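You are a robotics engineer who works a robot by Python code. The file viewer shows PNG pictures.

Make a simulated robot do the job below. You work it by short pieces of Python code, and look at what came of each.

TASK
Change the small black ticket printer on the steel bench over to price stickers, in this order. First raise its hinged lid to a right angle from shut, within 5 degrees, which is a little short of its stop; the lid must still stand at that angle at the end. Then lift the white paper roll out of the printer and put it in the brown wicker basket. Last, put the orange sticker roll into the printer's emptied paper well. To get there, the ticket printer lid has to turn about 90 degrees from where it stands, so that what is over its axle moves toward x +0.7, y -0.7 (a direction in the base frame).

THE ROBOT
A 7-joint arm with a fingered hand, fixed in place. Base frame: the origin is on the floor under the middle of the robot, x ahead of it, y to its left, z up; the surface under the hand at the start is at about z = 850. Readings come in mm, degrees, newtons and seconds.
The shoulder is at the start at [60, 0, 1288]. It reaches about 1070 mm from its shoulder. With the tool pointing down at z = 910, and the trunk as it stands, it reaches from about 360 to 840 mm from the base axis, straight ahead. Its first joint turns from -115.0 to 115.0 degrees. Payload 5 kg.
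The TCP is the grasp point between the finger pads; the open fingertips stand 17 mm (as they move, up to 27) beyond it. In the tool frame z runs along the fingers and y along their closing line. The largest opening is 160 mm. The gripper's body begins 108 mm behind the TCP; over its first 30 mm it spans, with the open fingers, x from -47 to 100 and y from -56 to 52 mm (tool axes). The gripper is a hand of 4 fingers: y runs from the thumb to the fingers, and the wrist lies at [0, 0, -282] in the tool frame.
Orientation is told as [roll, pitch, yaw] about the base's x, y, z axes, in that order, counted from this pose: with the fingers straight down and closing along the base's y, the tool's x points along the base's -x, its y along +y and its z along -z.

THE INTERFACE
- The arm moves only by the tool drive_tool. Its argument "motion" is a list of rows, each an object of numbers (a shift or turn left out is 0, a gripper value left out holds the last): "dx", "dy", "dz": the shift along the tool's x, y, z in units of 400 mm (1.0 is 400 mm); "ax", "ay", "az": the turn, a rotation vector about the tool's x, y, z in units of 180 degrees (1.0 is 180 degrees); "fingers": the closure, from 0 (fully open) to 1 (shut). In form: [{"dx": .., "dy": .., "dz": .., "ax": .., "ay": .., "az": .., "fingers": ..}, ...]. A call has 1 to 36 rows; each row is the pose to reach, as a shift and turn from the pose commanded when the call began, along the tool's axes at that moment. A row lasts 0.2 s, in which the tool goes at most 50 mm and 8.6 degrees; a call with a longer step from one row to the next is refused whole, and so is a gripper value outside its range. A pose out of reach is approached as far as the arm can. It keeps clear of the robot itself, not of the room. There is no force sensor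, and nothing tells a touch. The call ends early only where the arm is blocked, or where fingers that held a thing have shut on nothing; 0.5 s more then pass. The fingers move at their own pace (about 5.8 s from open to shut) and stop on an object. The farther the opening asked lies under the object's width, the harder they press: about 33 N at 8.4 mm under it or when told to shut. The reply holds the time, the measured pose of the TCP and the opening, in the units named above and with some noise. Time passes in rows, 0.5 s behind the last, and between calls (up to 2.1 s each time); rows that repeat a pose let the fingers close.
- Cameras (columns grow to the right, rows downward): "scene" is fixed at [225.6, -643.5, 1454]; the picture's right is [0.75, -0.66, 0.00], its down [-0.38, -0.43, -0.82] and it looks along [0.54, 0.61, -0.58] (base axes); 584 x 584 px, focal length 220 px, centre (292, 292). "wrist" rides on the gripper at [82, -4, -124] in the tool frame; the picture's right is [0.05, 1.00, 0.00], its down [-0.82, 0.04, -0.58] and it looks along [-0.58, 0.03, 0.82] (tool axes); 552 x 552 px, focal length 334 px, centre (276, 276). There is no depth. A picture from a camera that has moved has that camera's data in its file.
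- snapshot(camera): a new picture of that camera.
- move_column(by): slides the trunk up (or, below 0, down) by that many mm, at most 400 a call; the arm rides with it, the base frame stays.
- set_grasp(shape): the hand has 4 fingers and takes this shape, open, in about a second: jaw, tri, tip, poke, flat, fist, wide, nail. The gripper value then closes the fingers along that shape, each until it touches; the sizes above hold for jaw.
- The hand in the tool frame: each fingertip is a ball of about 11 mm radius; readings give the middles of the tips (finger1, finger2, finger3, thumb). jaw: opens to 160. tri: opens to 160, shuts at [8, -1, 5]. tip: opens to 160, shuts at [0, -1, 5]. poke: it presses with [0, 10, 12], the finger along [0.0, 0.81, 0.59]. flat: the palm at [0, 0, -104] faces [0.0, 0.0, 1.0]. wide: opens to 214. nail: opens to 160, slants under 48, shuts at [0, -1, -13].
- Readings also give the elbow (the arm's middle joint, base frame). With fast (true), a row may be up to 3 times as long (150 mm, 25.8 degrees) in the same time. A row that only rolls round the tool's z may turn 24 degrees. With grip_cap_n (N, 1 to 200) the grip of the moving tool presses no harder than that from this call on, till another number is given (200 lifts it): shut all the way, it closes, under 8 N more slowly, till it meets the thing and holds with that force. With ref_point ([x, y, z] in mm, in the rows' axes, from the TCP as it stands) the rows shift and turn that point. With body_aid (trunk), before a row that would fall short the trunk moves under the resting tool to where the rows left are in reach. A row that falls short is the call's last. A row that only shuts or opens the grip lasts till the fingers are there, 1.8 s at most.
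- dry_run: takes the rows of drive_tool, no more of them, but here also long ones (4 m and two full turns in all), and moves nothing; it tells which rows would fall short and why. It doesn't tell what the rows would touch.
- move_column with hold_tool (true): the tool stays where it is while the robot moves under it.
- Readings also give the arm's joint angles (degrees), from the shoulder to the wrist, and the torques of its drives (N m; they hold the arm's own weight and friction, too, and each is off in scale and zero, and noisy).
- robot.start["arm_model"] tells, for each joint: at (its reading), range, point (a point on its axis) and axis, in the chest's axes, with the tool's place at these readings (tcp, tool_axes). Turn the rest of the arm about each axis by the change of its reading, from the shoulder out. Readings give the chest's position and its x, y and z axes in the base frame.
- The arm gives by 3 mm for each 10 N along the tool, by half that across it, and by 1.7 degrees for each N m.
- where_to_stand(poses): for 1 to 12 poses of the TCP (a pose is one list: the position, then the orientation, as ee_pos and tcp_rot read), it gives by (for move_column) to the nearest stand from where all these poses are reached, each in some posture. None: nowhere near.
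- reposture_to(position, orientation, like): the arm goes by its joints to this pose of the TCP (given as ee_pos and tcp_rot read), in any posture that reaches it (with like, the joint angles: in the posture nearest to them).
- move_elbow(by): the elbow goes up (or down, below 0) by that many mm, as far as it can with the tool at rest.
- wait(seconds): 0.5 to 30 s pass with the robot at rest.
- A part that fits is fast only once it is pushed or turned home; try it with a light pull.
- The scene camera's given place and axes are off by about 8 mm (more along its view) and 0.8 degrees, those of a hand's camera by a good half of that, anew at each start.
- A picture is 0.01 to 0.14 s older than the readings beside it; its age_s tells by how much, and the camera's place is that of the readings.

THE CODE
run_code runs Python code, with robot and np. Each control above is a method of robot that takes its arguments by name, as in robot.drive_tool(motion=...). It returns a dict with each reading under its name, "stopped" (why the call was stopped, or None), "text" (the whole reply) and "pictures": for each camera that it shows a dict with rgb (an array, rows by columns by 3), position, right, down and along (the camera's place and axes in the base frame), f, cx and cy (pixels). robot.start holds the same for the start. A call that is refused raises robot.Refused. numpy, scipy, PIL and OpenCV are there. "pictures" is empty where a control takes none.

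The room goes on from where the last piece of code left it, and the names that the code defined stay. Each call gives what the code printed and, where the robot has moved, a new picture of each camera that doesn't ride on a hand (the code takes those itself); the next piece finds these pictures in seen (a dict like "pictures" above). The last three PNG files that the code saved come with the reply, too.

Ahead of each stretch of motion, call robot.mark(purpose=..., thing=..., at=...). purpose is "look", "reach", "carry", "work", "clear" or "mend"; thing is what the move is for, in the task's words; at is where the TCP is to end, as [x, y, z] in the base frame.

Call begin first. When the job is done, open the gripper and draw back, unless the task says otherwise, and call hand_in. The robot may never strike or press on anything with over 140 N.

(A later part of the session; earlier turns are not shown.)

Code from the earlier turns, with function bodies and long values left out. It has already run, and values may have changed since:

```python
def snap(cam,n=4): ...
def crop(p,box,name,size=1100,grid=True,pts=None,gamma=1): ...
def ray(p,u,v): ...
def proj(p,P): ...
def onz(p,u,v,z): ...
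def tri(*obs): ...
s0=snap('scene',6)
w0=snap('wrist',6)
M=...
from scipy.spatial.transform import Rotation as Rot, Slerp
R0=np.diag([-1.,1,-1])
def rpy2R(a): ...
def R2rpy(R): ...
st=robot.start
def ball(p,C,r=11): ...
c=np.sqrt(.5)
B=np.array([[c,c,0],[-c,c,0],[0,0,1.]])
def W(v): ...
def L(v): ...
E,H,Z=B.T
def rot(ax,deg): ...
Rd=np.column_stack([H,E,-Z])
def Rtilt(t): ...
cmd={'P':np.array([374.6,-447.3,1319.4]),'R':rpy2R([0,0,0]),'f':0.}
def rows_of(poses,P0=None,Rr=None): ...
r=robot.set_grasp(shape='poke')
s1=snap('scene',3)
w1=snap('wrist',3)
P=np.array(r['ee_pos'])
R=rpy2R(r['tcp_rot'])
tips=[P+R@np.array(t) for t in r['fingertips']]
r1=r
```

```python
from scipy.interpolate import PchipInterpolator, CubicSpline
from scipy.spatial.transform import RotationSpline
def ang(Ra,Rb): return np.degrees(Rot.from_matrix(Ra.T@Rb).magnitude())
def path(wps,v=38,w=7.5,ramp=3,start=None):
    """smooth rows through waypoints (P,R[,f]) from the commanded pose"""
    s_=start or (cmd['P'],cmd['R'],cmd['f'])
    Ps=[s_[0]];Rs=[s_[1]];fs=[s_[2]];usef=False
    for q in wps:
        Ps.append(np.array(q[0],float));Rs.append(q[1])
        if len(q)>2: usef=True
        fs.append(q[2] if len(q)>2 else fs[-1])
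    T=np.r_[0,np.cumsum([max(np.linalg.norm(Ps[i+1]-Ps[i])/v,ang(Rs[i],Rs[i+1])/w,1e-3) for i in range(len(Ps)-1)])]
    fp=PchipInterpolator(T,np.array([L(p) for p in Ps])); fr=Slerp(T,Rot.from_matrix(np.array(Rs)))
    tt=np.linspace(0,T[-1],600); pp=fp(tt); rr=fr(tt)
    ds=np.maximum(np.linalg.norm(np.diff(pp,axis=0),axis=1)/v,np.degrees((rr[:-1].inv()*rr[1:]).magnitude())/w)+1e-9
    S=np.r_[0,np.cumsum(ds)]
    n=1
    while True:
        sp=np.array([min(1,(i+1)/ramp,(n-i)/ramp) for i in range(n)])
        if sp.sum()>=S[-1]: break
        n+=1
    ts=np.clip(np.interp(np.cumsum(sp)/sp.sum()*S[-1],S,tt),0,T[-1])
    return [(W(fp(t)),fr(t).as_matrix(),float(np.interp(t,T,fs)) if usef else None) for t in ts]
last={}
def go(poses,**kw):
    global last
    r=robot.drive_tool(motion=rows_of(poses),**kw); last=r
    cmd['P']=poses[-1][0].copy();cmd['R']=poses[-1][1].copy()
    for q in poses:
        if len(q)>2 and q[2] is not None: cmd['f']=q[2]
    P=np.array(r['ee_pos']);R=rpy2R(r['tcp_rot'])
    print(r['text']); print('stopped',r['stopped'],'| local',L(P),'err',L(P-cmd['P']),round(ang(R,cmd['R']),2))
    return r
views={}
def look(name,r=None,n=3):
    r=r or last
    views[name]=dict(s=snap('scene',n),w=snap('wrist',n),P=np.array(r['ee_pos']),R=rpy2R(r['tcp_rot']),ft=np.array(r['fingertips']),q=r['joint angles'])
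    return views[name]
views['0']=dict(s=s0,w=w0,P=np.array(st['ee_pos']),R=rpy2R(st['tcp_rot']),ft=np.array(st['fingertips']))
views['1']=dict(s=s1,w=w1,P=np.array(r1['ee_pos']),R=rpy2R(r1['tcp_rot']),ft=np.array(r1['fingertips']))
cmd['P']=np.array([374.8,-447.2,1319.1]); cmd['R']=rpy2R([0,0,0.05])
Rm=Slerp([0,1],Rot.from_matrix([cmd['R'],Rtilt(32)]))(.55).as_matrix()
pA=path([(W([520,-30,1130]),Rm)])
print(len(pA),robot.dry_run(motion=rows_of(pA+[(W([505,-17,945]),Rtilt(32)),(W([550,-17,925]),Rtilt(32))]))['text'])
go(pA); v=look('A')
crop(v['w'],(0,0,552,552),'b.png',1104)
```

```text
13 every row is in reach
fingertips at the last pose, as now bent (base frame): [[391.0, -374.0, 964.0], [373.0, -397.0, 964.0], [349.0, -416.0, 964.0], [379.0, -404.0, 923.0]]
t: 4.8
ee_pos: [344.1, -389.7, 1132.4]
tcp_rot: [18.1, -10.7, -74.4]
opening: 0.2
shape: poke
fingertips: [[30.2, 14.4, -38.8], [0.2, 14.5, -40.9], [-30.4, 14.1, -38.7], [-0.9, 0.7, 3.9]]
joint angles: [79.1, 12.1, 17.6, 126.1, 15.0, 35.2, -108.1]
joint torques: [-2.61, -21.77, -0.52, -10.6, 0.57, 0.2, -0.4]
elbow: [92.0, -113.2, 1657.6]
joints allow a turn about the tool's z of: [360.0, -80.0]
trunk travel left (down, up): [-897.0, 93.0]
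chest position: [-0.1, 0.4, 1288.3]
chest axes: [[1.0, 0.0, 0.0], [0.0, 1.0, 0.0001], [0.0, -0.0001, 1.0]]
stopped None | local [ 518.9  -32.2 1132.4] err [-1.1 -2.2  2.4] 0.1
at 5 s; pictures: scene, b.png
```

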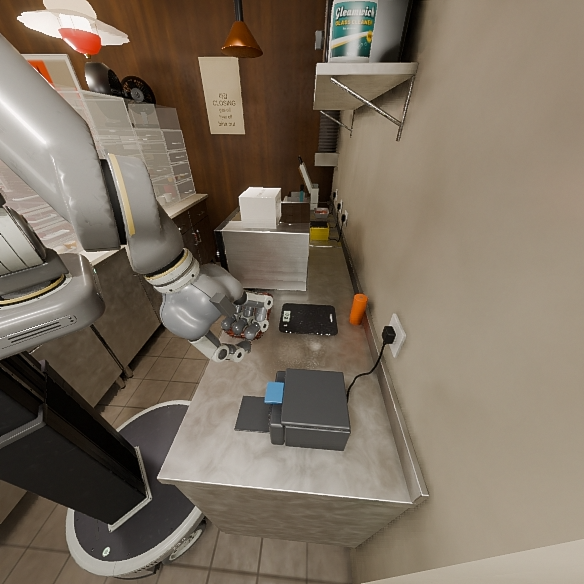

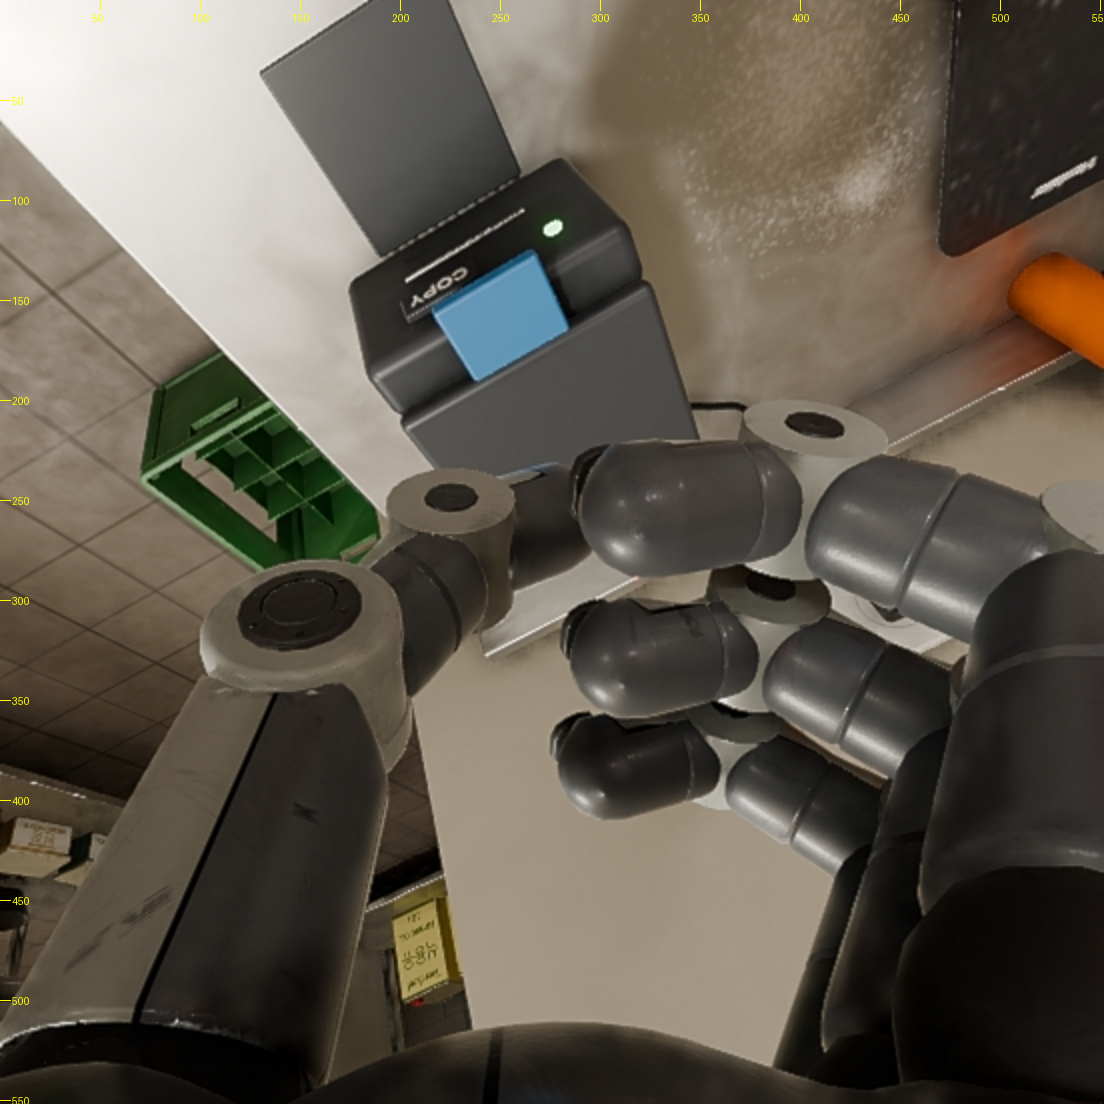

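```python
v=views['A']; wA=v['w']
crop(wA,(120,20,340,240),'a.png',1320,gamma=.6)
print(v['R'].T@(wA['position']-v['P']), cmd['R'].T@(wA['position']-cmd['P']))
print([robot.snapshot(camera='wrist')['pictures']['wrist']['position'] for i in range(3)])
crop(wA,(380,20,552,240),'b.png',1100,gamma=.7)
crop(v['s'],(190,280,290,380),'c.png',1000,gamma=.7)
```

```text
[  81.9   -3.6 -123. ] [  81.5   -5.4 -125.9]
[array([ 276.6, -302.7, 1231. ]), array([ 276.6, -302.7, 1231. ]), array([ 276.6, -302.7, 1231. ])]
at 5 s; pictures: a.png, b.png, c.png
```

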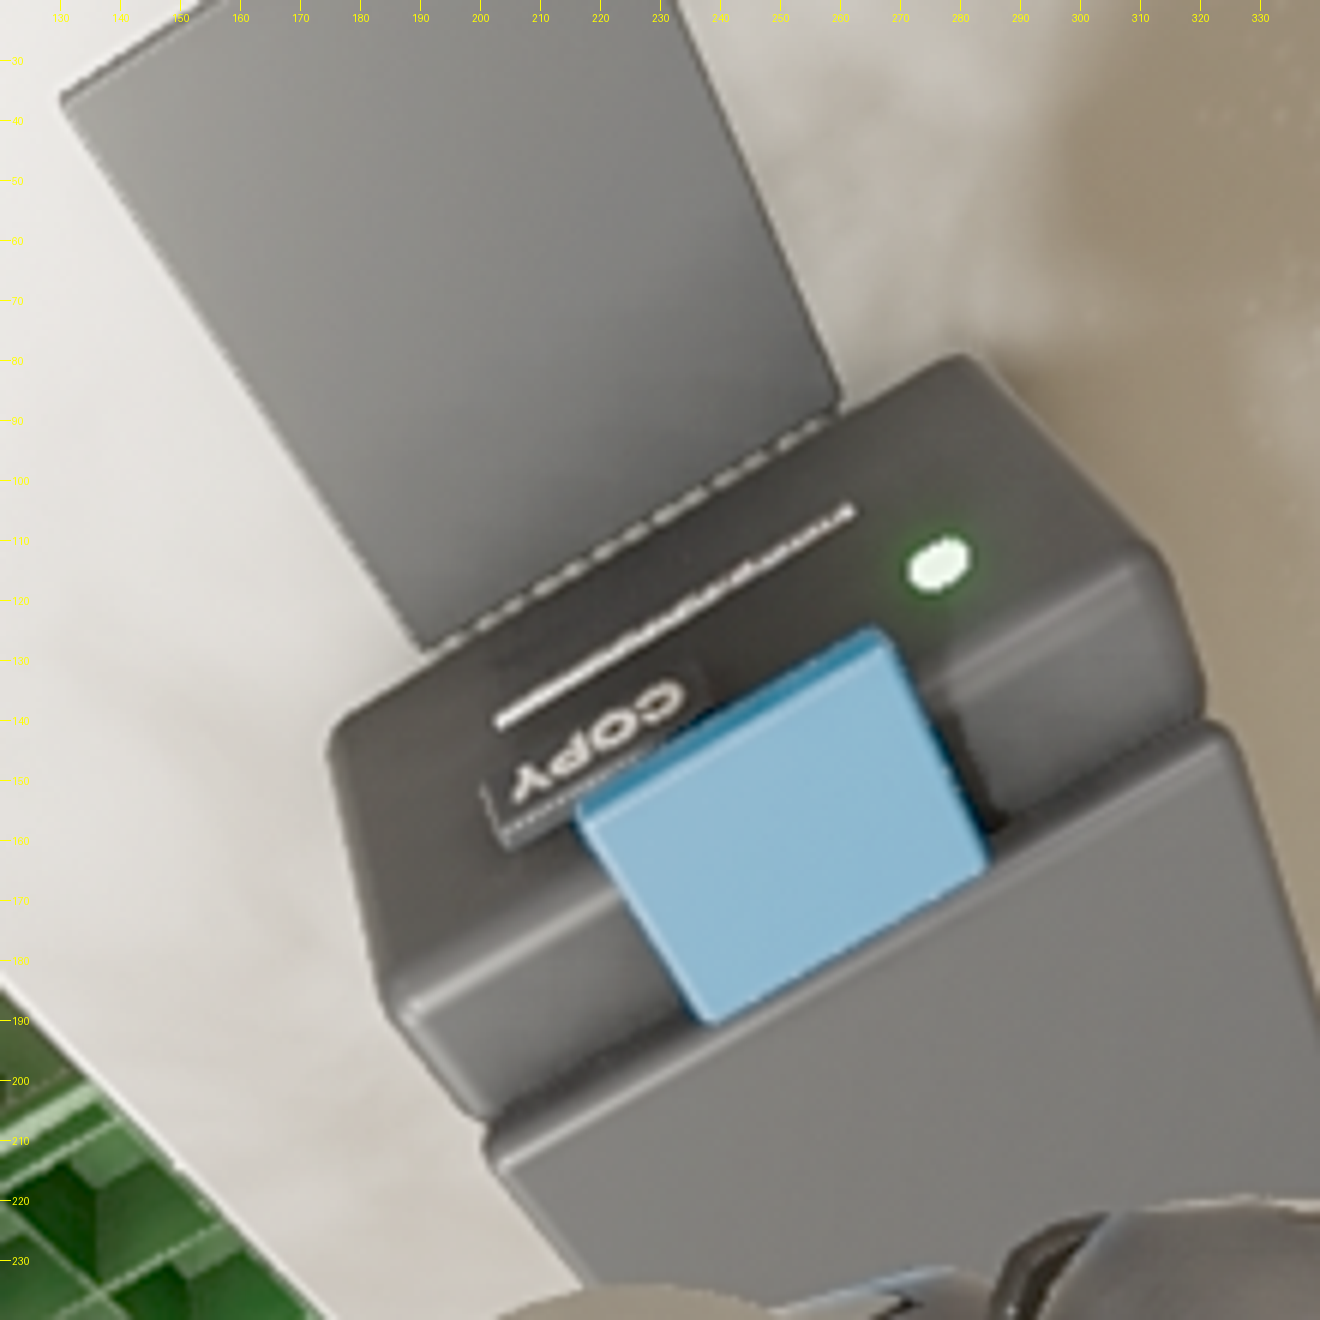

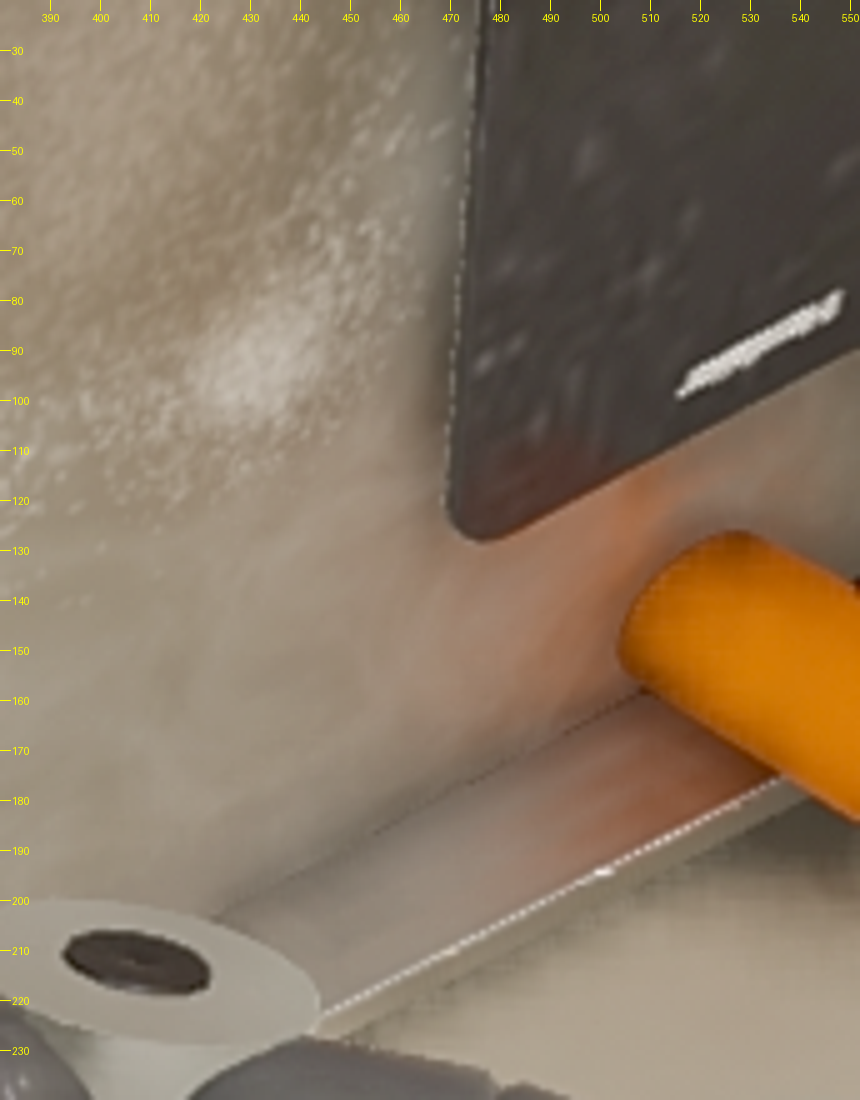

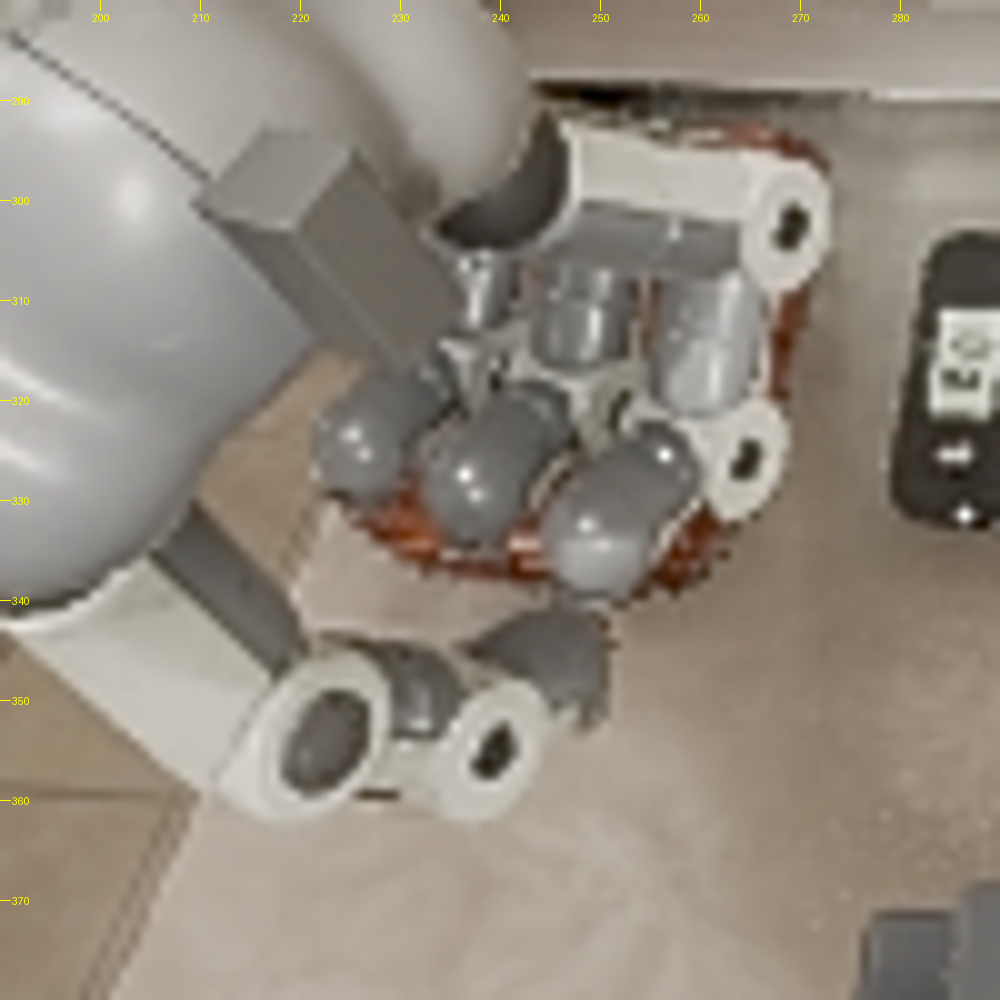

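```python
from scipy.optimize import least_squares
def corr(p,x):
    Rc=np.column_stack([p['right'],p['down'],p['along']])
    q=dict(p); q['position']=p['position']+Rc@x[:3]
    Rn=Rc@Rot.from_rotvec(np.radians(x[3:6])).as_matrix()
    q['right'],q['down'],q['along']=Rn.T
    return q
obs={k:{'S':a,'0':b} for k,(a,b) in M.items()}
for k,a in {'lid nf':(202,214.5),'lid ff':(326.5,144),'tab nf':(216.3,156.3),'tab ff':(269,127.5),'tab fb':(285.3,164),'tab nb':(237.7,191.7),'tray nf':(130,37),'flour':(432,94),'splash':(242.5,328.5)}.items(): obs[k]['A']=a
obs['logo']={'S':(330.7,317.8),'0':(344.5,305),'A':(532.2,89)}
obs['led']={'0':(317.2,140.8),'A':(276.5,114)}
tipobs=[('0','s',0,(216.8,251)),('0','s',1,(235.5,245.3)),('0','s',2,(252.8,241)),('1','s',0,(242,242)),('A','s',0,(226.6,324.5)),('A','s',1,(237.6,328.7)),('A','s',2,(250,334)),
('1','w',0,(319,251.5)),('1','w',1,(316,321.5)),('1','w',2,(302,378.5)),('A','w',0,(325,254)),('A','w',1,(315,329.5)),('A','w',2,(306,383)),('0','w',0,(494,206))]
cal=np.zeros(12)
def cam(n,x=None):
    x=cal if x is None else x
    return corr(s0,x[:6]) if n=='S' else corr(views[n]['w'],x[6:12])
def BA(show=True):
    global cal,PT
    keys=list(obs)
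    X0=np.concatenate([tri(*[(cam(n),*uv) for n,uv in obs[k].items()])[0] for k in keys])
    def res(x):
        cs={n:cam(n,x) for n in ['S']+list(views)}
        o=[x[:3]/[6,6,9],x[3:6]/.7,x[6:9]/3.5,x[9:12]/.4]
        for i,k in enumerate(keys):
            for n,uv in obs[k].items(): o.append((proj(cs[n],x[12+3*i:15+3*i])-uv)/((.5 if n=='S' else .8)*(3 if k=='flour' else 1)))
        for n,cn,i,uv in tipobs:
            v=views[n]; T=v['P']+v['R']@v['ft'][i]
            o.append((proj(cs['S' if cn=='s' else n],T)-uv)/(1 if cn=='s' else 4))
        return np.concatenate(o)
    s=least_squares(res,np.r_[cal,X0],loss='soft_l1'); cal=s.x[:12]
    PT={k:s.x[12+3*i:15+3*i] for i,k in enumerate(keys)}
    print(np.round(cal,2).tolist(),s.cost)
    if show:
        for k in keys: print(k,L(PT[k]),[np.round(proj(cam(n),PT[k])-uv,1).tolist() for n,uv in obs[k].items()])
        print(s.fun[-2*len(tipobs):])
BA()
def onplane(p,u,v,n,val):
    o,d=ray(p,u,v); return L(o+d*(val-o@n)/(d@n))
ef=L(PT['led'])[0]
for k,a in {'btn top near back':(204.5,161.5),'btn top near front':(203,158.5),'btn bot near':(200,150),'btn far bot':(235,130),'C':(233,135),'block top n':(188,189),'block top f':(310,113),'block bot':(220,113),'paper':(203,140),'paper2':(262,105)}.items(): print(k,onplane(cam('A'),*a,E,ef),onplane(cam('A'),*a,E,ef-4))
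print(onplane(cam('A'),215.3,153,E,L(PT['tab nf'])[0]),onplane(cam('A'),266,124,E,L(PT['tab ff'])[0]))
print(onplane(cam('A'),270,84,Z,850))
```

```text
[8.21, 1.19, 0.99, -0.61, 0.23, -0.41, 0.46, 1.12, 1.05, 0.19, -0.02, 0.09] 13.839102299942178
lid nf [591.  -84.3 966.6] [[-0.1, -0.0], [-0.4, -0.8], [0.7, -0.1]]
lid nb [732.1 -83.6 963.5] [[-0.1, 0.1], [-0.1, 0.2]]
lid fb [734.   48.  960.4] [[-0.1, 0.1], [-0.1, 0.3]]
lid ff [589.8  45.3 967.1] [[0.1, -0.6], [-0.2, 0.3], [-0.6, -0.2]]
tab nf [548.5 -44.2 966.6] [[-0.0, 0.2], [0.3, -0.1], [0.2, 0.1]]
tab ff [548.9   4.5 967.7] [[0.2, -0.2], [0.2, 0.4], [-0.6, -0.0]]
tab fb [588.    5.2 965.8] [[0.2, -0.2], [-0.2, -0.3], [-0.0, -0.1]]
tab nb [587.4 -44.5 968.3] [[-0.2, 0.2], [-0.0, -0.0], [0.4, 0.1]]
tray nf [470.3 -63.1 861.1] [[-0.0, 0.1], [0.2, 0.3], [-0.2, 0.1]]
tray ff [469.4  24.  857.3] [[-0.2, 0.0], [-0.1, 0.2]]
orange top [836.8 363.8 966.8] [[-0.0, 0.0], [-0.0, 0.1]]
splash [ 873.6 -167.5  905.5] [[-0.0, 0.1], [0.0, -0.5], [1.8, 0.1]]
splash2 [ 864.9 -167.3  903.1] [[0.2, -0.1], [0.1, -0.5]]
flour [669.7 210.9 866.5] [[-0.4, -0.5], [-1.4, 0.4], [-0.3, -0.4]]
logo [735.5 347.5 873.6] [[-0.0, -0.0], [-0.3, -0.1], [0.1, -0.1]]
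led [561.7  19.5 929.3] [[0.0, 0.1], [-0.1, 0.0]]
[ 1.   0.7  0.3  0.8 -0.6  0.1 -0.7 -4.9  0.4  0.5  0.2 -0.1  0.8  0.2
  0.1  0.4  0.1 -0.2 -0.2  0.3  0.4 -0.1  0.2  0.7 -0.2  0.1 -0.2 -0.5]
btn top near back [561.7 -58.8 938.2] [557.7 -57.7 946. ]
btn top near front [561.7 -59.3 931.8] [557.7 -58.2 939.8]
btn bot near [561.7 -59.5 914.2] [557.7 -58.4 922.6]
btn far bot [561.7 -20.7 915.3] [557.7 -20.6 923.7]
C [561.7 -24.5 921.9] [557.7 -24.3 930.1]
block top n [561.7 -80.7 965.6] [557.7 -79.  972.6]
block top f [561.7  42.5 957.7] [557.7  40.9 965. ]
block bot [561.7 -26.4 865.4] [557.7 -26.2 875.1]
paper [561.7 -53.4 899.1] [557.7 -52.5 908. ]
paper2 [561.7  13.8 899. ] [557.7  13.  907.8]
[548.5 -44.1 960.5] [548.9   4.5 960.7]
[568.8  35.5 850. ]
at 5 s; pictures: none, as the robot has not moved
```

```python
TH=np.array([-0.5,1.3,4.2])
def thumb_pose(l,t): 
    R=Rtilt(t); return (W(l)-R@TH,R)
pB=path([thumb_pose([515,-15,975],31),thumb_pose([524,-12,944],33)])
print(len(pB),robot.dry_run(motion=rows_of(pB))['text'])
robot.mark(purpose='reach',thing='ticket printer lid',at=pB[-1][0].tolist())
go(pB); v=look('B')
tips=[v['P']+v['R']@t for t in v['ft']]; print([L(t) for t in tips])
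crop(cam('B'),(0,0,552,552),'b.png',1104,pts=[PT[k] for k in PT],gamma=.7)
crop(corr(v['s'],cal[:6]),(200,340,320,460),'c.png',1080,gamma=.7,pts=sum([ball(cam('S'),t) for t in tips],[]))
```

```text
12 every row is in reach
fingertips at the last pose, as now bent (base frame): [[374.0, -349.0, 987.0], [353.0, -370.0, 989.0], [332.0, -391.0, 987.0], [361.0, -378.0, 944.0]]
t: 7.8
ee_pos: [360.3, -376.2, 947.6]
tcp_rot: [32.9, 0.1, -135.4]
opening: 0.2
shape: poke
fingertips: [[30.2, 14.4, -38.8], [0.2, 14.5, -40.9], [-30.4, 14.1, -38.7], [-0.9, 0.7, 3.9]]
joint angles: [100.6, 51.7, 46.8, 139.3, 42.8, -42.4, -52.1]
joint torques: [-1.76, -24.9, 3.7, -3.38, -0.35, -0.25, -0.42]
elbow: [28.6, -318.5, 1505.5]
joints allow a turn about the tool's z of: [240.0, -310.0]
trunk travel left (down, up): [-897.0, 93.0]
chest position: [-0.1, 0.4, 1285.9]
chest axes: [[1.0, 0.0, -0.0001], [0.0, 1.0, 0.0001], [0.0001, -0.0001, 1.0]]
stopped None | local [520.8 -11.2 947.6] err [0.2 0.3 0.8] 0.42
[array([512. ,  18.9, 988.1]), array([510.7, -11. , 989.8]), array([511.4, -41.6, 987.7]), array([523.5, -12.2, 944.7])]
at 8 s; pictures: scene, b.png, c.png
```

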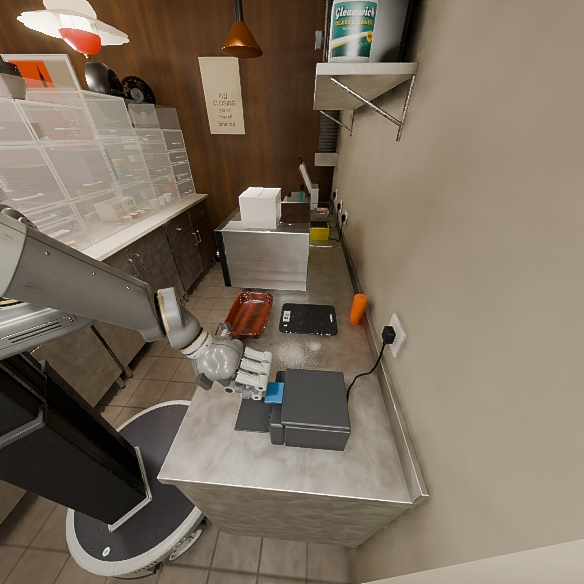

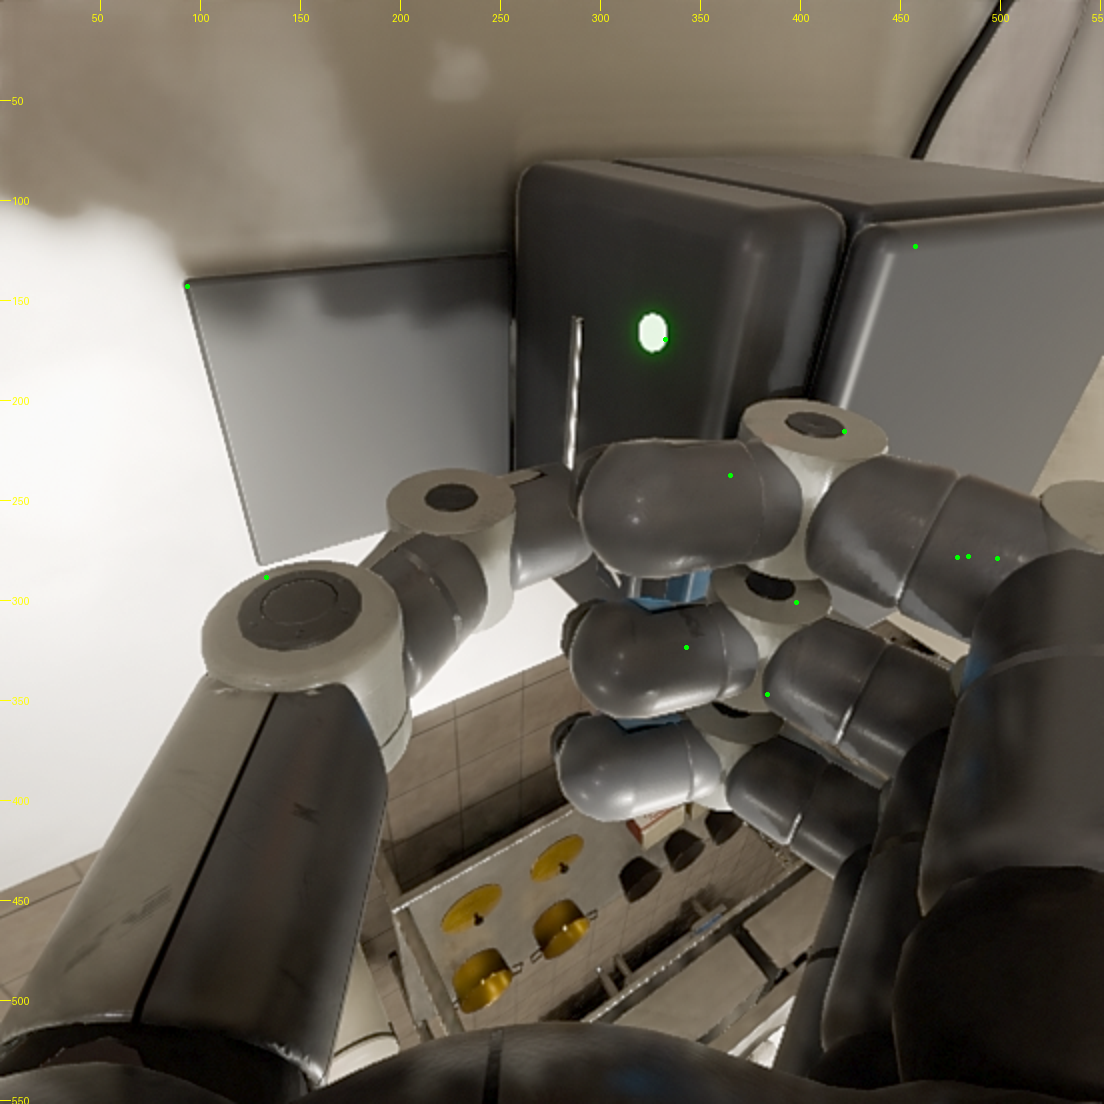

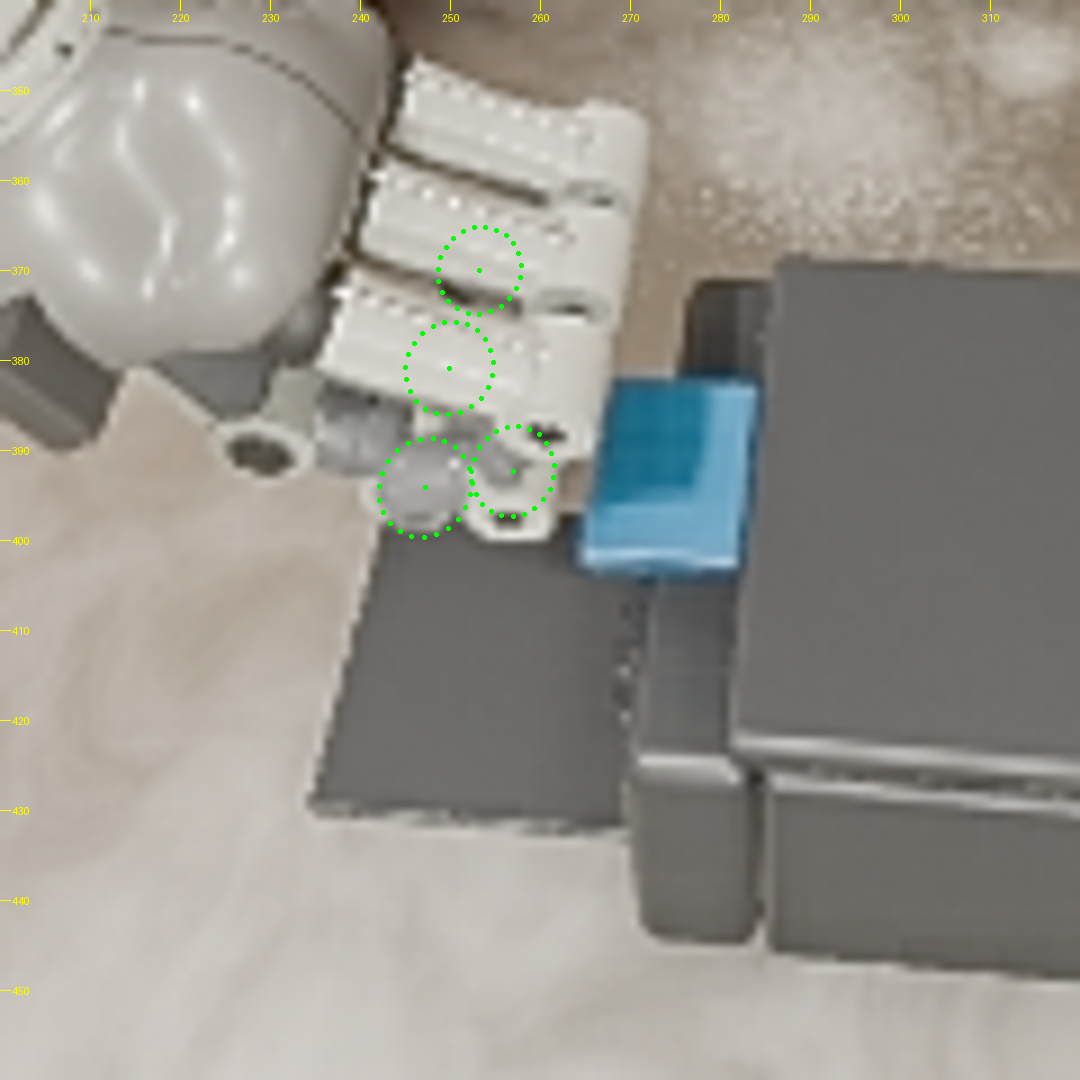

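```python
crop(views['B']['w'],(240,60,500,380),'b.png',1280,gamma=.6)
obs['led']['B']=(326.5,166); obs['tray ff']['B']=(92,141); obs['tray nf']['B']=(129,283); obs['lid ff']['B']=(440.5,113.5); obs['flour']['B']=(230,36)
obs['paper2']={'A':(262.5,105),'B':(289,158.5)}
tipobs+=[('B','s',2,(246.7,393.8))]
dv={}
def cam(n,x=None,d=None):
    x=cal if x is None else x; d=dv if d is None else d
    return corr(s0,x[:6]) if n=='S' else corr(views[n]['w'],x[6:12]+d.get(n,0))
def BA(show=True):
    global cal,PT,dv
    keys=list(obs); vs=[n for n in views if any(n in o for o in obs.values())]; m=12+6*len(vs)
    X0=np.concatenate([tri(*[(cam(n),*uv) for n,uv in obs[k].items()])[0] for k in keys])
    def res(x):
        d={n:x[12+6*i:18+6*i] for i,n in enumerate(vs)}
        cs={n:cam(n,x,d) for n in ['S']+list(views)}
        o=[x[:3]/[6,6,9],x[3:6]/.7,x[6:9]/3.5,x[9:12]/.4]+[d[n]/[.5,.5,.5,.12,.12,.12] for n in vs]
        for i,k in enumerate(keys):
            for n,uv in obs[k].items(): o.append((proj(cs[n],x[m+3*i:m+3+3*i])-uv)/((.5 if n=='S' else .8)*(3 if k=='flour' else 1)))
        for n,cn,i,uv in tipobs:
            v=views[n]; T=v['P']+v['R']@v['ft'][i]
            o.append((proj(cs['S' if cn=='s' else n],T)-uv)/(1 if cn=='s' else 4))
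        return np.concatenate(o)
    s=least_squares(res,np.r_[cal,np.zeros(m-12),X0],loss='soft_l1'); cal=s.x[:12]
    dv={n:s.x[12+6*i:18+6*i] for i,n in enumerate(vs)}
    PT={k:s.x[m+3*i:m+3+3*i] for i,k in enumerate(keys)}
    print(np.round(cal,2).tolist(),s.cost,{n:np.round(dv[n],2).tolist() for n in dv})
    if show:
        for k in keys: print(k,L(PT[k]),[np.round(proj(cam(n),PT[k])-uv,1).tolist() for n,uv in obs[k].items()])
        print(s.fun[-2*len(tipobs):])
BA()
ef=L(PT['led'])[0]
for k,a in {'btn top near back':(204.5,161.5),'btn top near front':(203,158.5),'btn bot near':(200,150),'btn far bot':(235,130),'block top n':(188,189),'block top f':(310,113),'block bot':(220,113)}.items(): print(k,onplane(cam('A'),*a,E,ef),onplane(cam('A'),*a,E,ef-3))
print(onplane(cam('A'),215.3,153,E,L(PT['tab nf'])[0]),onplane(cam('A'),266,124,E,L(PT['tab ff'])[0]))
print(onplane(cam('A'),270,84,Z,850),onplane(cam('B'),258,100,Z,850))
```

```text
[7.28, -0.67, -1.48, -0.92, 0.49, -0.39, 0.83, 1.26, 0.02, 0.26, -0.15, 0.09] 173.3662066503483 {'0': [-0.11, 0.03, 0.0, -0.05, -0.06, 0.06], 'A': [-0.05, -0.18, 0.05, 0.1, -0.0, -0.09], 'B': [0.3, 0.11, -0.07, -0.0, 0.06, 0.02]}
lid nf [591.9 -85.2 962.7] [[-0.1, -0.1], [-0.4, -0.7], [0.6, -0.1]]
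lid nb [734.8 -84.8 958.9] [[-0.1, 0.1], [-0.1, 0.3]]
lid fb [737.3  48.5 955.3] [[-0.2, 0.1], [-0.1, 0.3]]
lid ff [591.9  47.7 958.3] [[0.4, -0.2], [-0.2, 0.6], [-1.1, -2.1], [0.2, 0.1]]
tab nf [549.1 -44.5 962.3] [[-0.0, 0.2], [0.2, -0.1], [0.2, 0.1]]
tab ff [549.7   4.9 963. ] [[0.2, -0.2], [0.3, 0.5], [-0.8, -0.0]]
tab fb [589.2   5.6 961.2] [[0.2, -0.3], [-0.1, -0.2], [-0.2, -0.1]]
tab nb [588.4 -44.9 964.1] [[-0.2, 0.2], [-0.0, 0.1], [0.2, 0.0]]
tray nf [469.5 -63.6 852.9] [[-0.1, 0.4], [0.2, 0.0], [0.4, -0.3], [0.2, 0.1]]
tray ff [469.5  24.3 851.3] [[-0.2, -0.0], [-0.2, 0.1], [0.0, -0.0]]
orange top [843.3 369.9 959.2] [[0.0, -0.0], [0.0, -0.0]]
splash [ 879.  -170.3  899.1] [[-0.1, 0.1], [0.0, -0.4], [1.5, 0.1]]
splash2 [ 870.  -170.1  896.8] [[0.1, -0.1], [0.1, -0.4]]
flour [586.6  73.8 875.9] [[-28.8, 31.4], [-9.0, -77.4], [-116.1, -2.7], [85.3, -2.3]]
logo [740.8 355.7 863.8] [[-0.0, -0.4], [0.1, 0.3], [-0.4, -0.1]]
led [562.5  20.3 924.6] [[0.3, 0.3], [0.1, 0.3], [-0.2, 0.1]]
paper2 [563.6  15.1 891.1] [[0.1, 0.1], [-0.1, 0.0]]
[ 1.   1.   0.1  1.  -0.8  0.4 -0.5 -4.   0.3  0.2  0.1 -0.4  0.7 -0.1
 -0.2  0.4 -0.1 -0.3 -0.3  0.1  0.2  0.2  0.1  0.9 -0.3  0.3 -0.4 -0.6
  0.4 -0.7]
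btn top near back [562.5 -59.4 933.1] [559.5 -58.6 939. ]
btn top near front [562.5 -59.9 926.6] [559.5 -59.1 932.7]
btn bot near [562.5 -60.2 908.5] [559.5 -59.4 914.9]
btn far bot [562.5 -20.6 909.6] [559.5 -20.6 915.9]
block top n [562.5 -81.6 961.3] [559.5 -80.4 966.6]
block top f [562.5  43.7 953. ] [559.5  42.5 958.5]
block bot [562.5 -26.6 858.2] [559.5 -26.4 865.6]
[549.1 -44.4 956.2] [549.7   5.1 955.9]
[566.6  35.4 850. ] [566.9  39.5 850. ]
at 8 s; pictures: b.png
```

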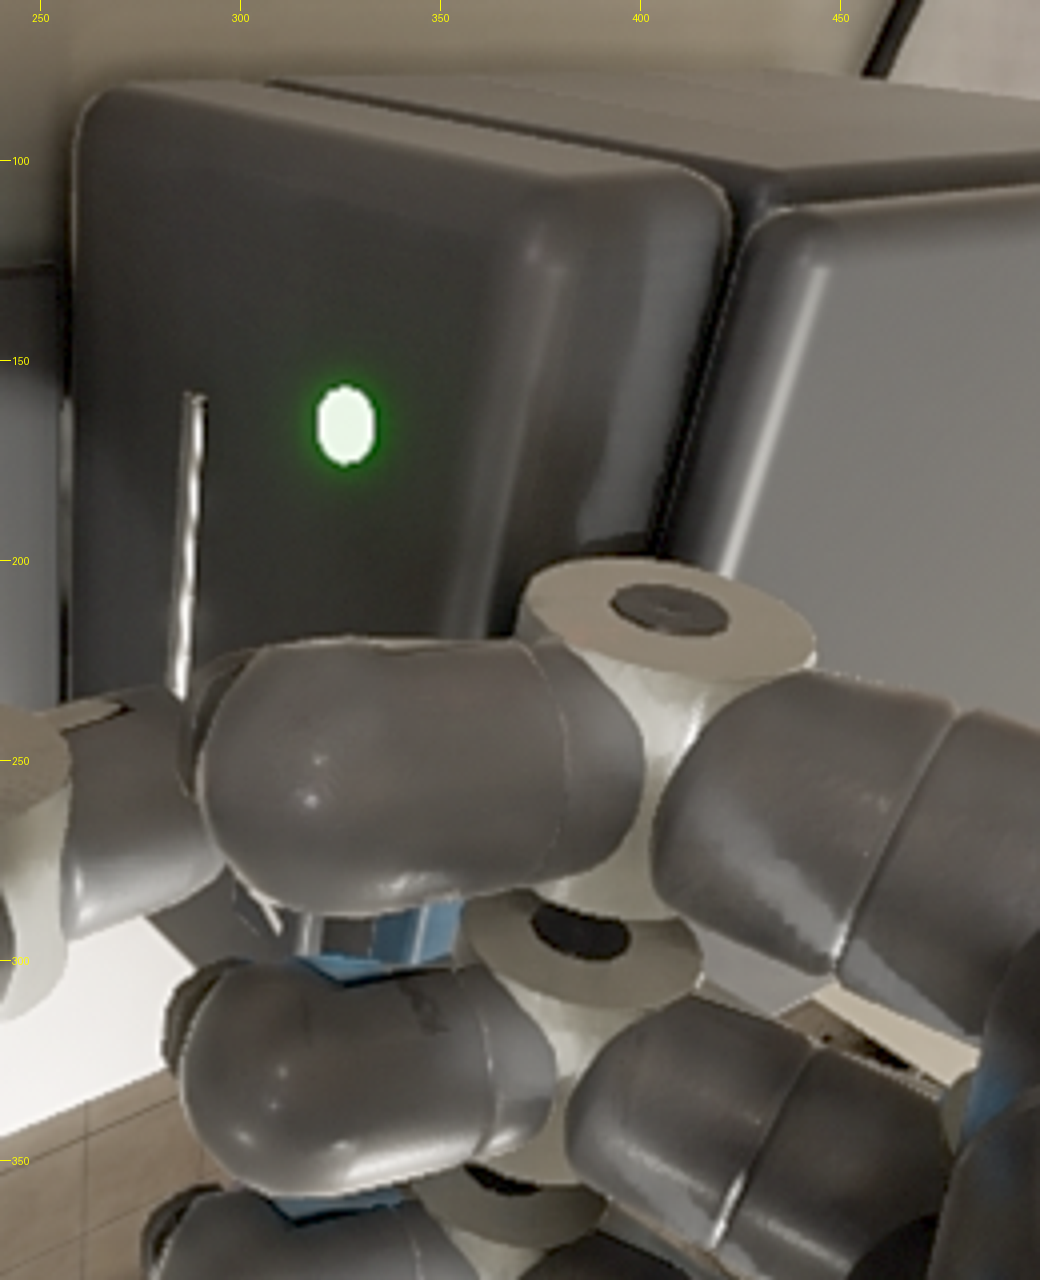

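```python
del obs['flour']['B']; BA(False)
print(onplane(cam('B'),333.5,294,E,549.3),onplane(cam('B'),344,294,E,550.3),L(PT['tab nf']))
hinge=[735.,953.]
def arc(th,s,n=-9,h=-14):
    t=np.radians(th); return [hinge[0]-s*np.cos(t)+n*np.sin(t),h,hinge[1]+s*np.sin(t)+n*np.cos(t)]
ps=[thumb_pose(l,33) for l in ([529,-11.5,941.5],[538,-11,940.5],[546,-11,940.5],[550,-11,941.5],[550.5,-11,945])]
for th in (2,4.5,8,12,17,22,28,34,39,43,45):
    ps.append(thumb_pose(arc(th,np.interp(th,[3,17],[184.2,174]),h=np.interp(th,[5,30],[-11,-16])),np.interp(th,[15,90],[33,20])))
print(robot.dry_run(motion=rows_of(ps))['text'])
robot.mark(purpose='work',thing='ticket printer lid',at=ps[-1][0].tolist())
go(ps); v=look('C')
tips=[v['P']+v['R']@t for t in v['ft']]; print([L(t) for t in tips])
crop(cam('C'),(0,0,552,552),'b.png',1104,pts=[PT[k] for k in PT],gamma=.7)
crop(corr(v['s'],cal[:6]),(220,300,380,460),'c.png',1120,gamma=.7,pts=[PT[k] for k in PT])
```

```text
[7.58, 0.06, -1.46, -0.81, 0.44, -0.41, 0.74, 1.13, 0.03, 0.22, -0.1, 0.07] 18.24822931769131 {'0': [-0.12, 0.02, -0.01, -0.05, -0.06, 0.06], 'A': [-0.05, -0.18, 0.03, 0.12, 0.0, -0.07], 'B': [0.34, 0.11, -0.04, -0.02, 0.06, 0.01]}
[549.3 -32.6 956.9] [550.3 -29.1 962.7] [549.1 -44.3 962.8]
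every row is in reach
fingertips at the last pose, as now bent (base frame): [[432.0, -412.0, 1114.0], [411.0, -434.0, 1115.0], [389.0, -455.0, 1114.0], [416.0, -439.0, 1069.0]]
t: 11.8
ee_pos: [414.3, -437.2, 1072.1]
tcp_rot: [28.0, 0.3, -134.9]
opening: 0.2
shape: poke
fingertips: [[30.2, 14.4, -38.8], [0.2, 14.5, -40.9], [-30.4, 14.1, -38.7], [-0.7, 0.7, 3.7]]
joint angles: [37.2, 23.6, -17.7, 124.5, 62.4, 13.1, -72.6]
joint torques: [-2.67, -26.23, -2.64, -9.94, 0.36, 0.0, -0.36]
elbow: [202.7, -124.2, 1625.5]
joints allow a turn about the tool's z of: [260.0, -220.0]
trunk travel left (down, up): [-897.0, 93.0]
chest position: [1.1, 0.1, 1288.0]
chest axes: [[1.0, 0.0, -0.0001], [0.0, 1.0, 0.0002], [0.0001, -0.0002, 1.0]]
stopped None | local [ 602.1  -16.2 1072.1] err [-0.4 -0.7 -0.7] 0.37
[array([ 596.5,   13.8, 1113.3]), array([ 595.7,  -16.2, 1115. ]), array([ 596.4,  -46.8, 1112.7]), array([ 604.5,  -16.9, 1069.2])]
at 12 s; pictures: scene, b.png, c.png
```

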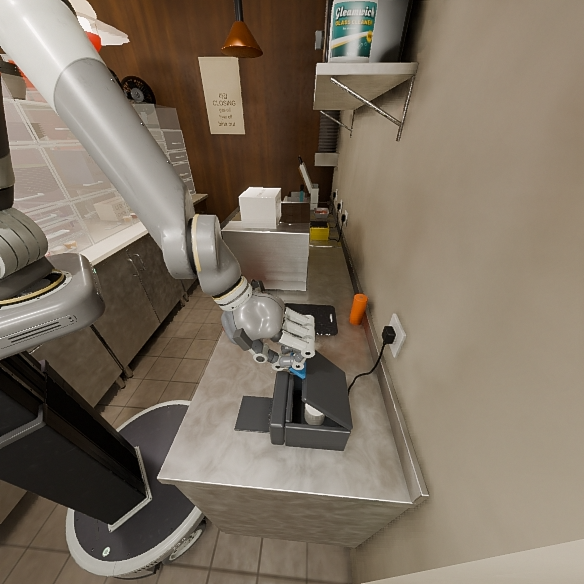

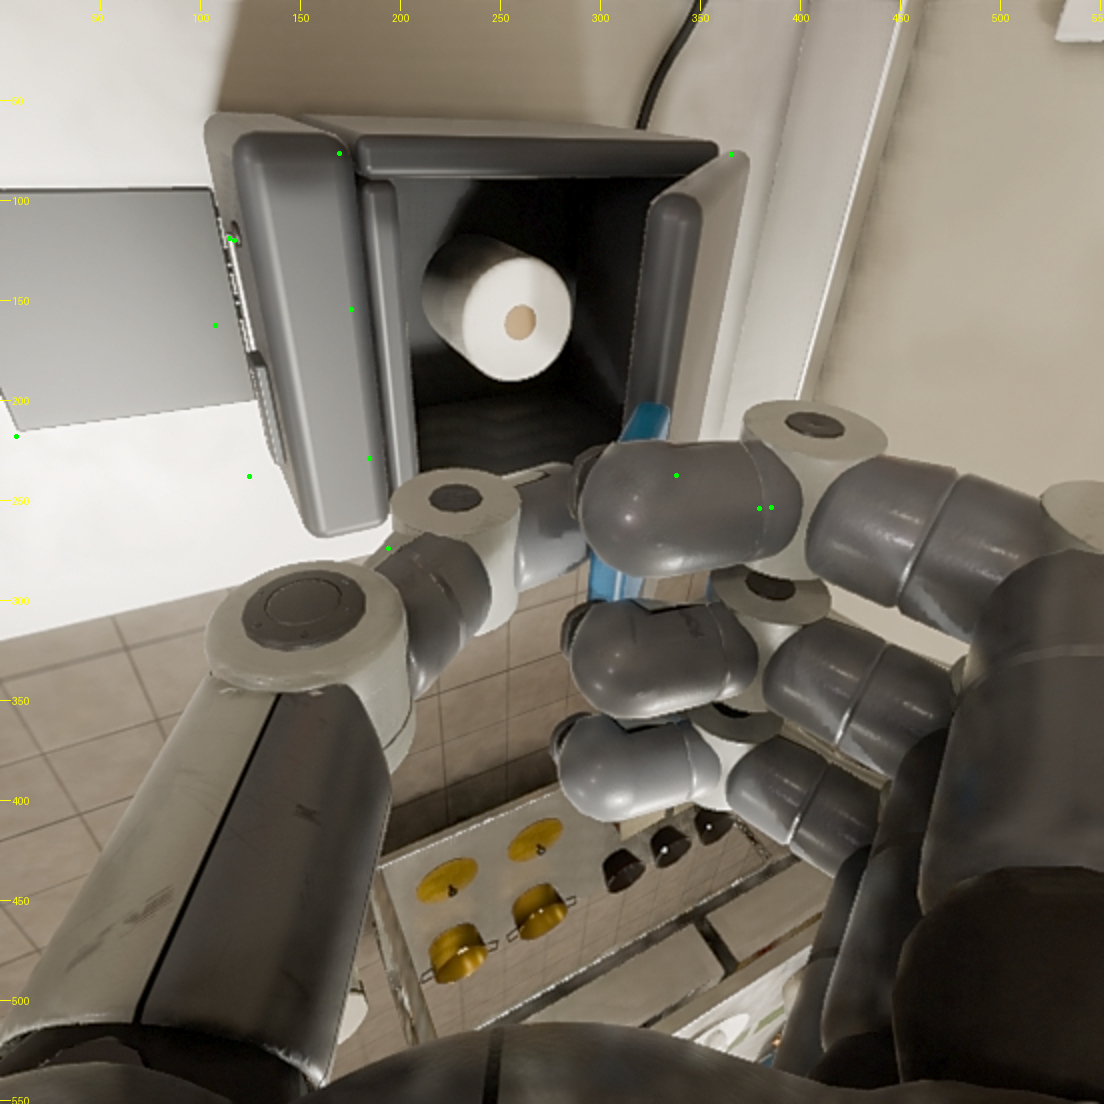

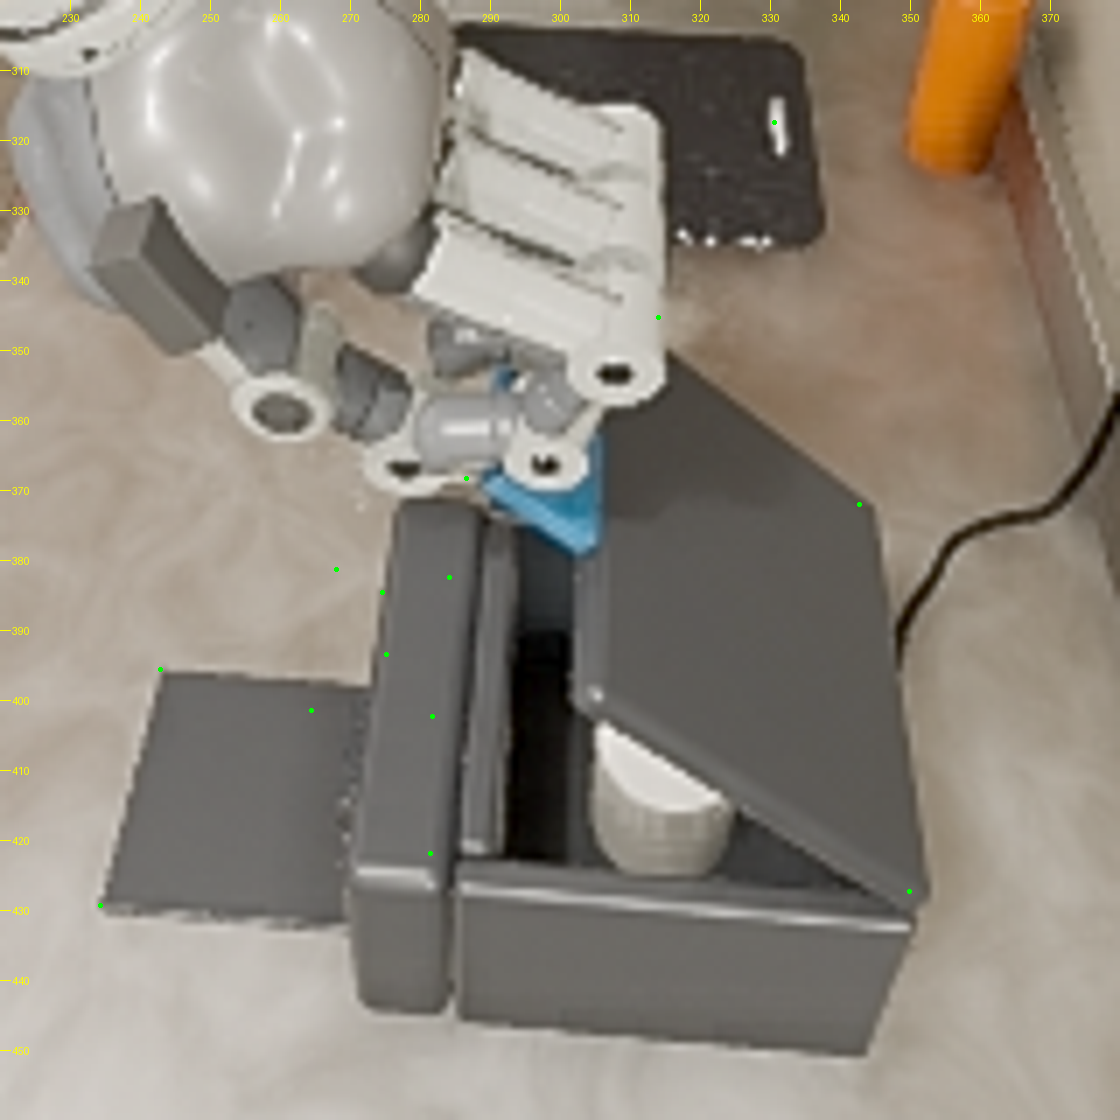

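```python
S=cam('S')
for k,a in {'nf0':(281.6,422),'nb0':(350,427.3),'nf':(305.6,398.3),'nb':(353,427.5),'nf under':(302,401),'nb under':(350.3,430.2),'body top nb':(350.5,432),'body top nf':(285.5,426.3),'bot nb':(343.8,451),'bot nf':(285.3,445.7)}.items(): print(k,onplane(S,*a,H,-85))
print('tab',onplane(S,289.5,368,H,-44.3),onplane(S,304,377.3,H,-44.3))
C=cam('C')
for k,a in {'ff':(349,98),'fb':(373,76),'ff under':(325,101),'fb under':(364,76),'body fb':(358,71),'body ff':(180,68)}.items(): print(k,onplane(C,*a,H,48))
```

```text
nf0 [592.  -85.  962.9]
nb0 [734.5 -85.  961.3]
nf [ 637.7  -85.  1063.5]
nb [740.6 -85.  961.4]
nf under [ 631.5  -85.  1053.2]
nb under [737.3 -85.  948.1]
body top nb [739.1 -85.  939.6]
body top nf [600.1 -85.  944.1]
bot nb [740.5 -85.  834.4]
bot nf [598.9 -85.  839.2]
tab [ 605.2  -44.3 1093.2] [ 633.9  -44.3 1065.9]
ff [ 647.7   48.  1049.6]
fb [766.   48.  931.6]
ff under [ 630.1   48.  1056.4]
fb under [755.   48.  933.1]
body fb [796.3  48.  875.3]
body ff [615.1  48.  891. ]
at 12 s; pictures: none, as the robot has not moved
```

```python
ps=[thumb_pose(arc(th,np.interp(th,[45,90],[174,175]),h=-16),np.interp(th,[15,90],[33,20])) for th in (47,51,57,63,69,75,80,84,87,88.7,89.5)]
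print(robot.dry_run(motion=rows_of(ps))['text'])
robot.mark(purpose='work',thing='ticket printer lid',at=ps[-1][0].tolist())
go(ps); v=look('D')
tips=[v['P']+v['R']@t for t in v['ft']]; print([L(t) for t in tips])
crop(cam('D'),(0,0,552,552),'b.png',1104,gamma=.7)
crop(corr(v['s'],cal[:6]),(240,300,400,460),'c.png',1120,gamma=.7)
```

```text
every row is in reach
fingertips at the last pose, as now bent (base frame): [[520.0, -501.0, 1173.0], [499.0, -522.0, 1174.0], [478.0, -543.0, 1173.0], [501.0, -524.0, 1128.0]]
t: 14.4
ee_pos: [499.3, -523.7, 1131.0]
tcp_rot: [20.2, 0.0, -135.0]
opening: 0.2
shape: poke
fingertips: [[30.2, 14.4, -38.8], [0.2, 14.5, -40.9], [-30.4, 14.1, -38.7], [0.4, 0.4, 3.7]]
joint angles: [23.3, 38.4, -38.5, 92.8, 27.8, 47.3, -46.2]
joint torques: [-1.85, -33.18, -5.07, -11.31, 0.65, -0.28, -0.44]
elbow: [293.3, -126.4, 1572.2]
joints allow a turn about the tool's z of: [250.0, -180.0]
trunk travel left (down, up): [-897.0, 93.0]
chest position: [1.2, 0.0, 1288.0]
chest axes: [[1.0, 0.0, -0.0002], [0.0, 1.0, 0.0003], [0.0002, -0.0003, 1.0]]
stopped None | local [ 723.4  -17.3 1131. ] err [ 1.6 -1.8 -0.4] 0.11
[array([ 723.5,   12.9, 1172.4]), array([ 722.9,  -17.1, 1174.4]), array([ 723.2,  -47.7, 1172.2]), array([ 725. ,  -16.9, 1127.7])]
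at 14 s; pictures: scene, b.png, c.png
```

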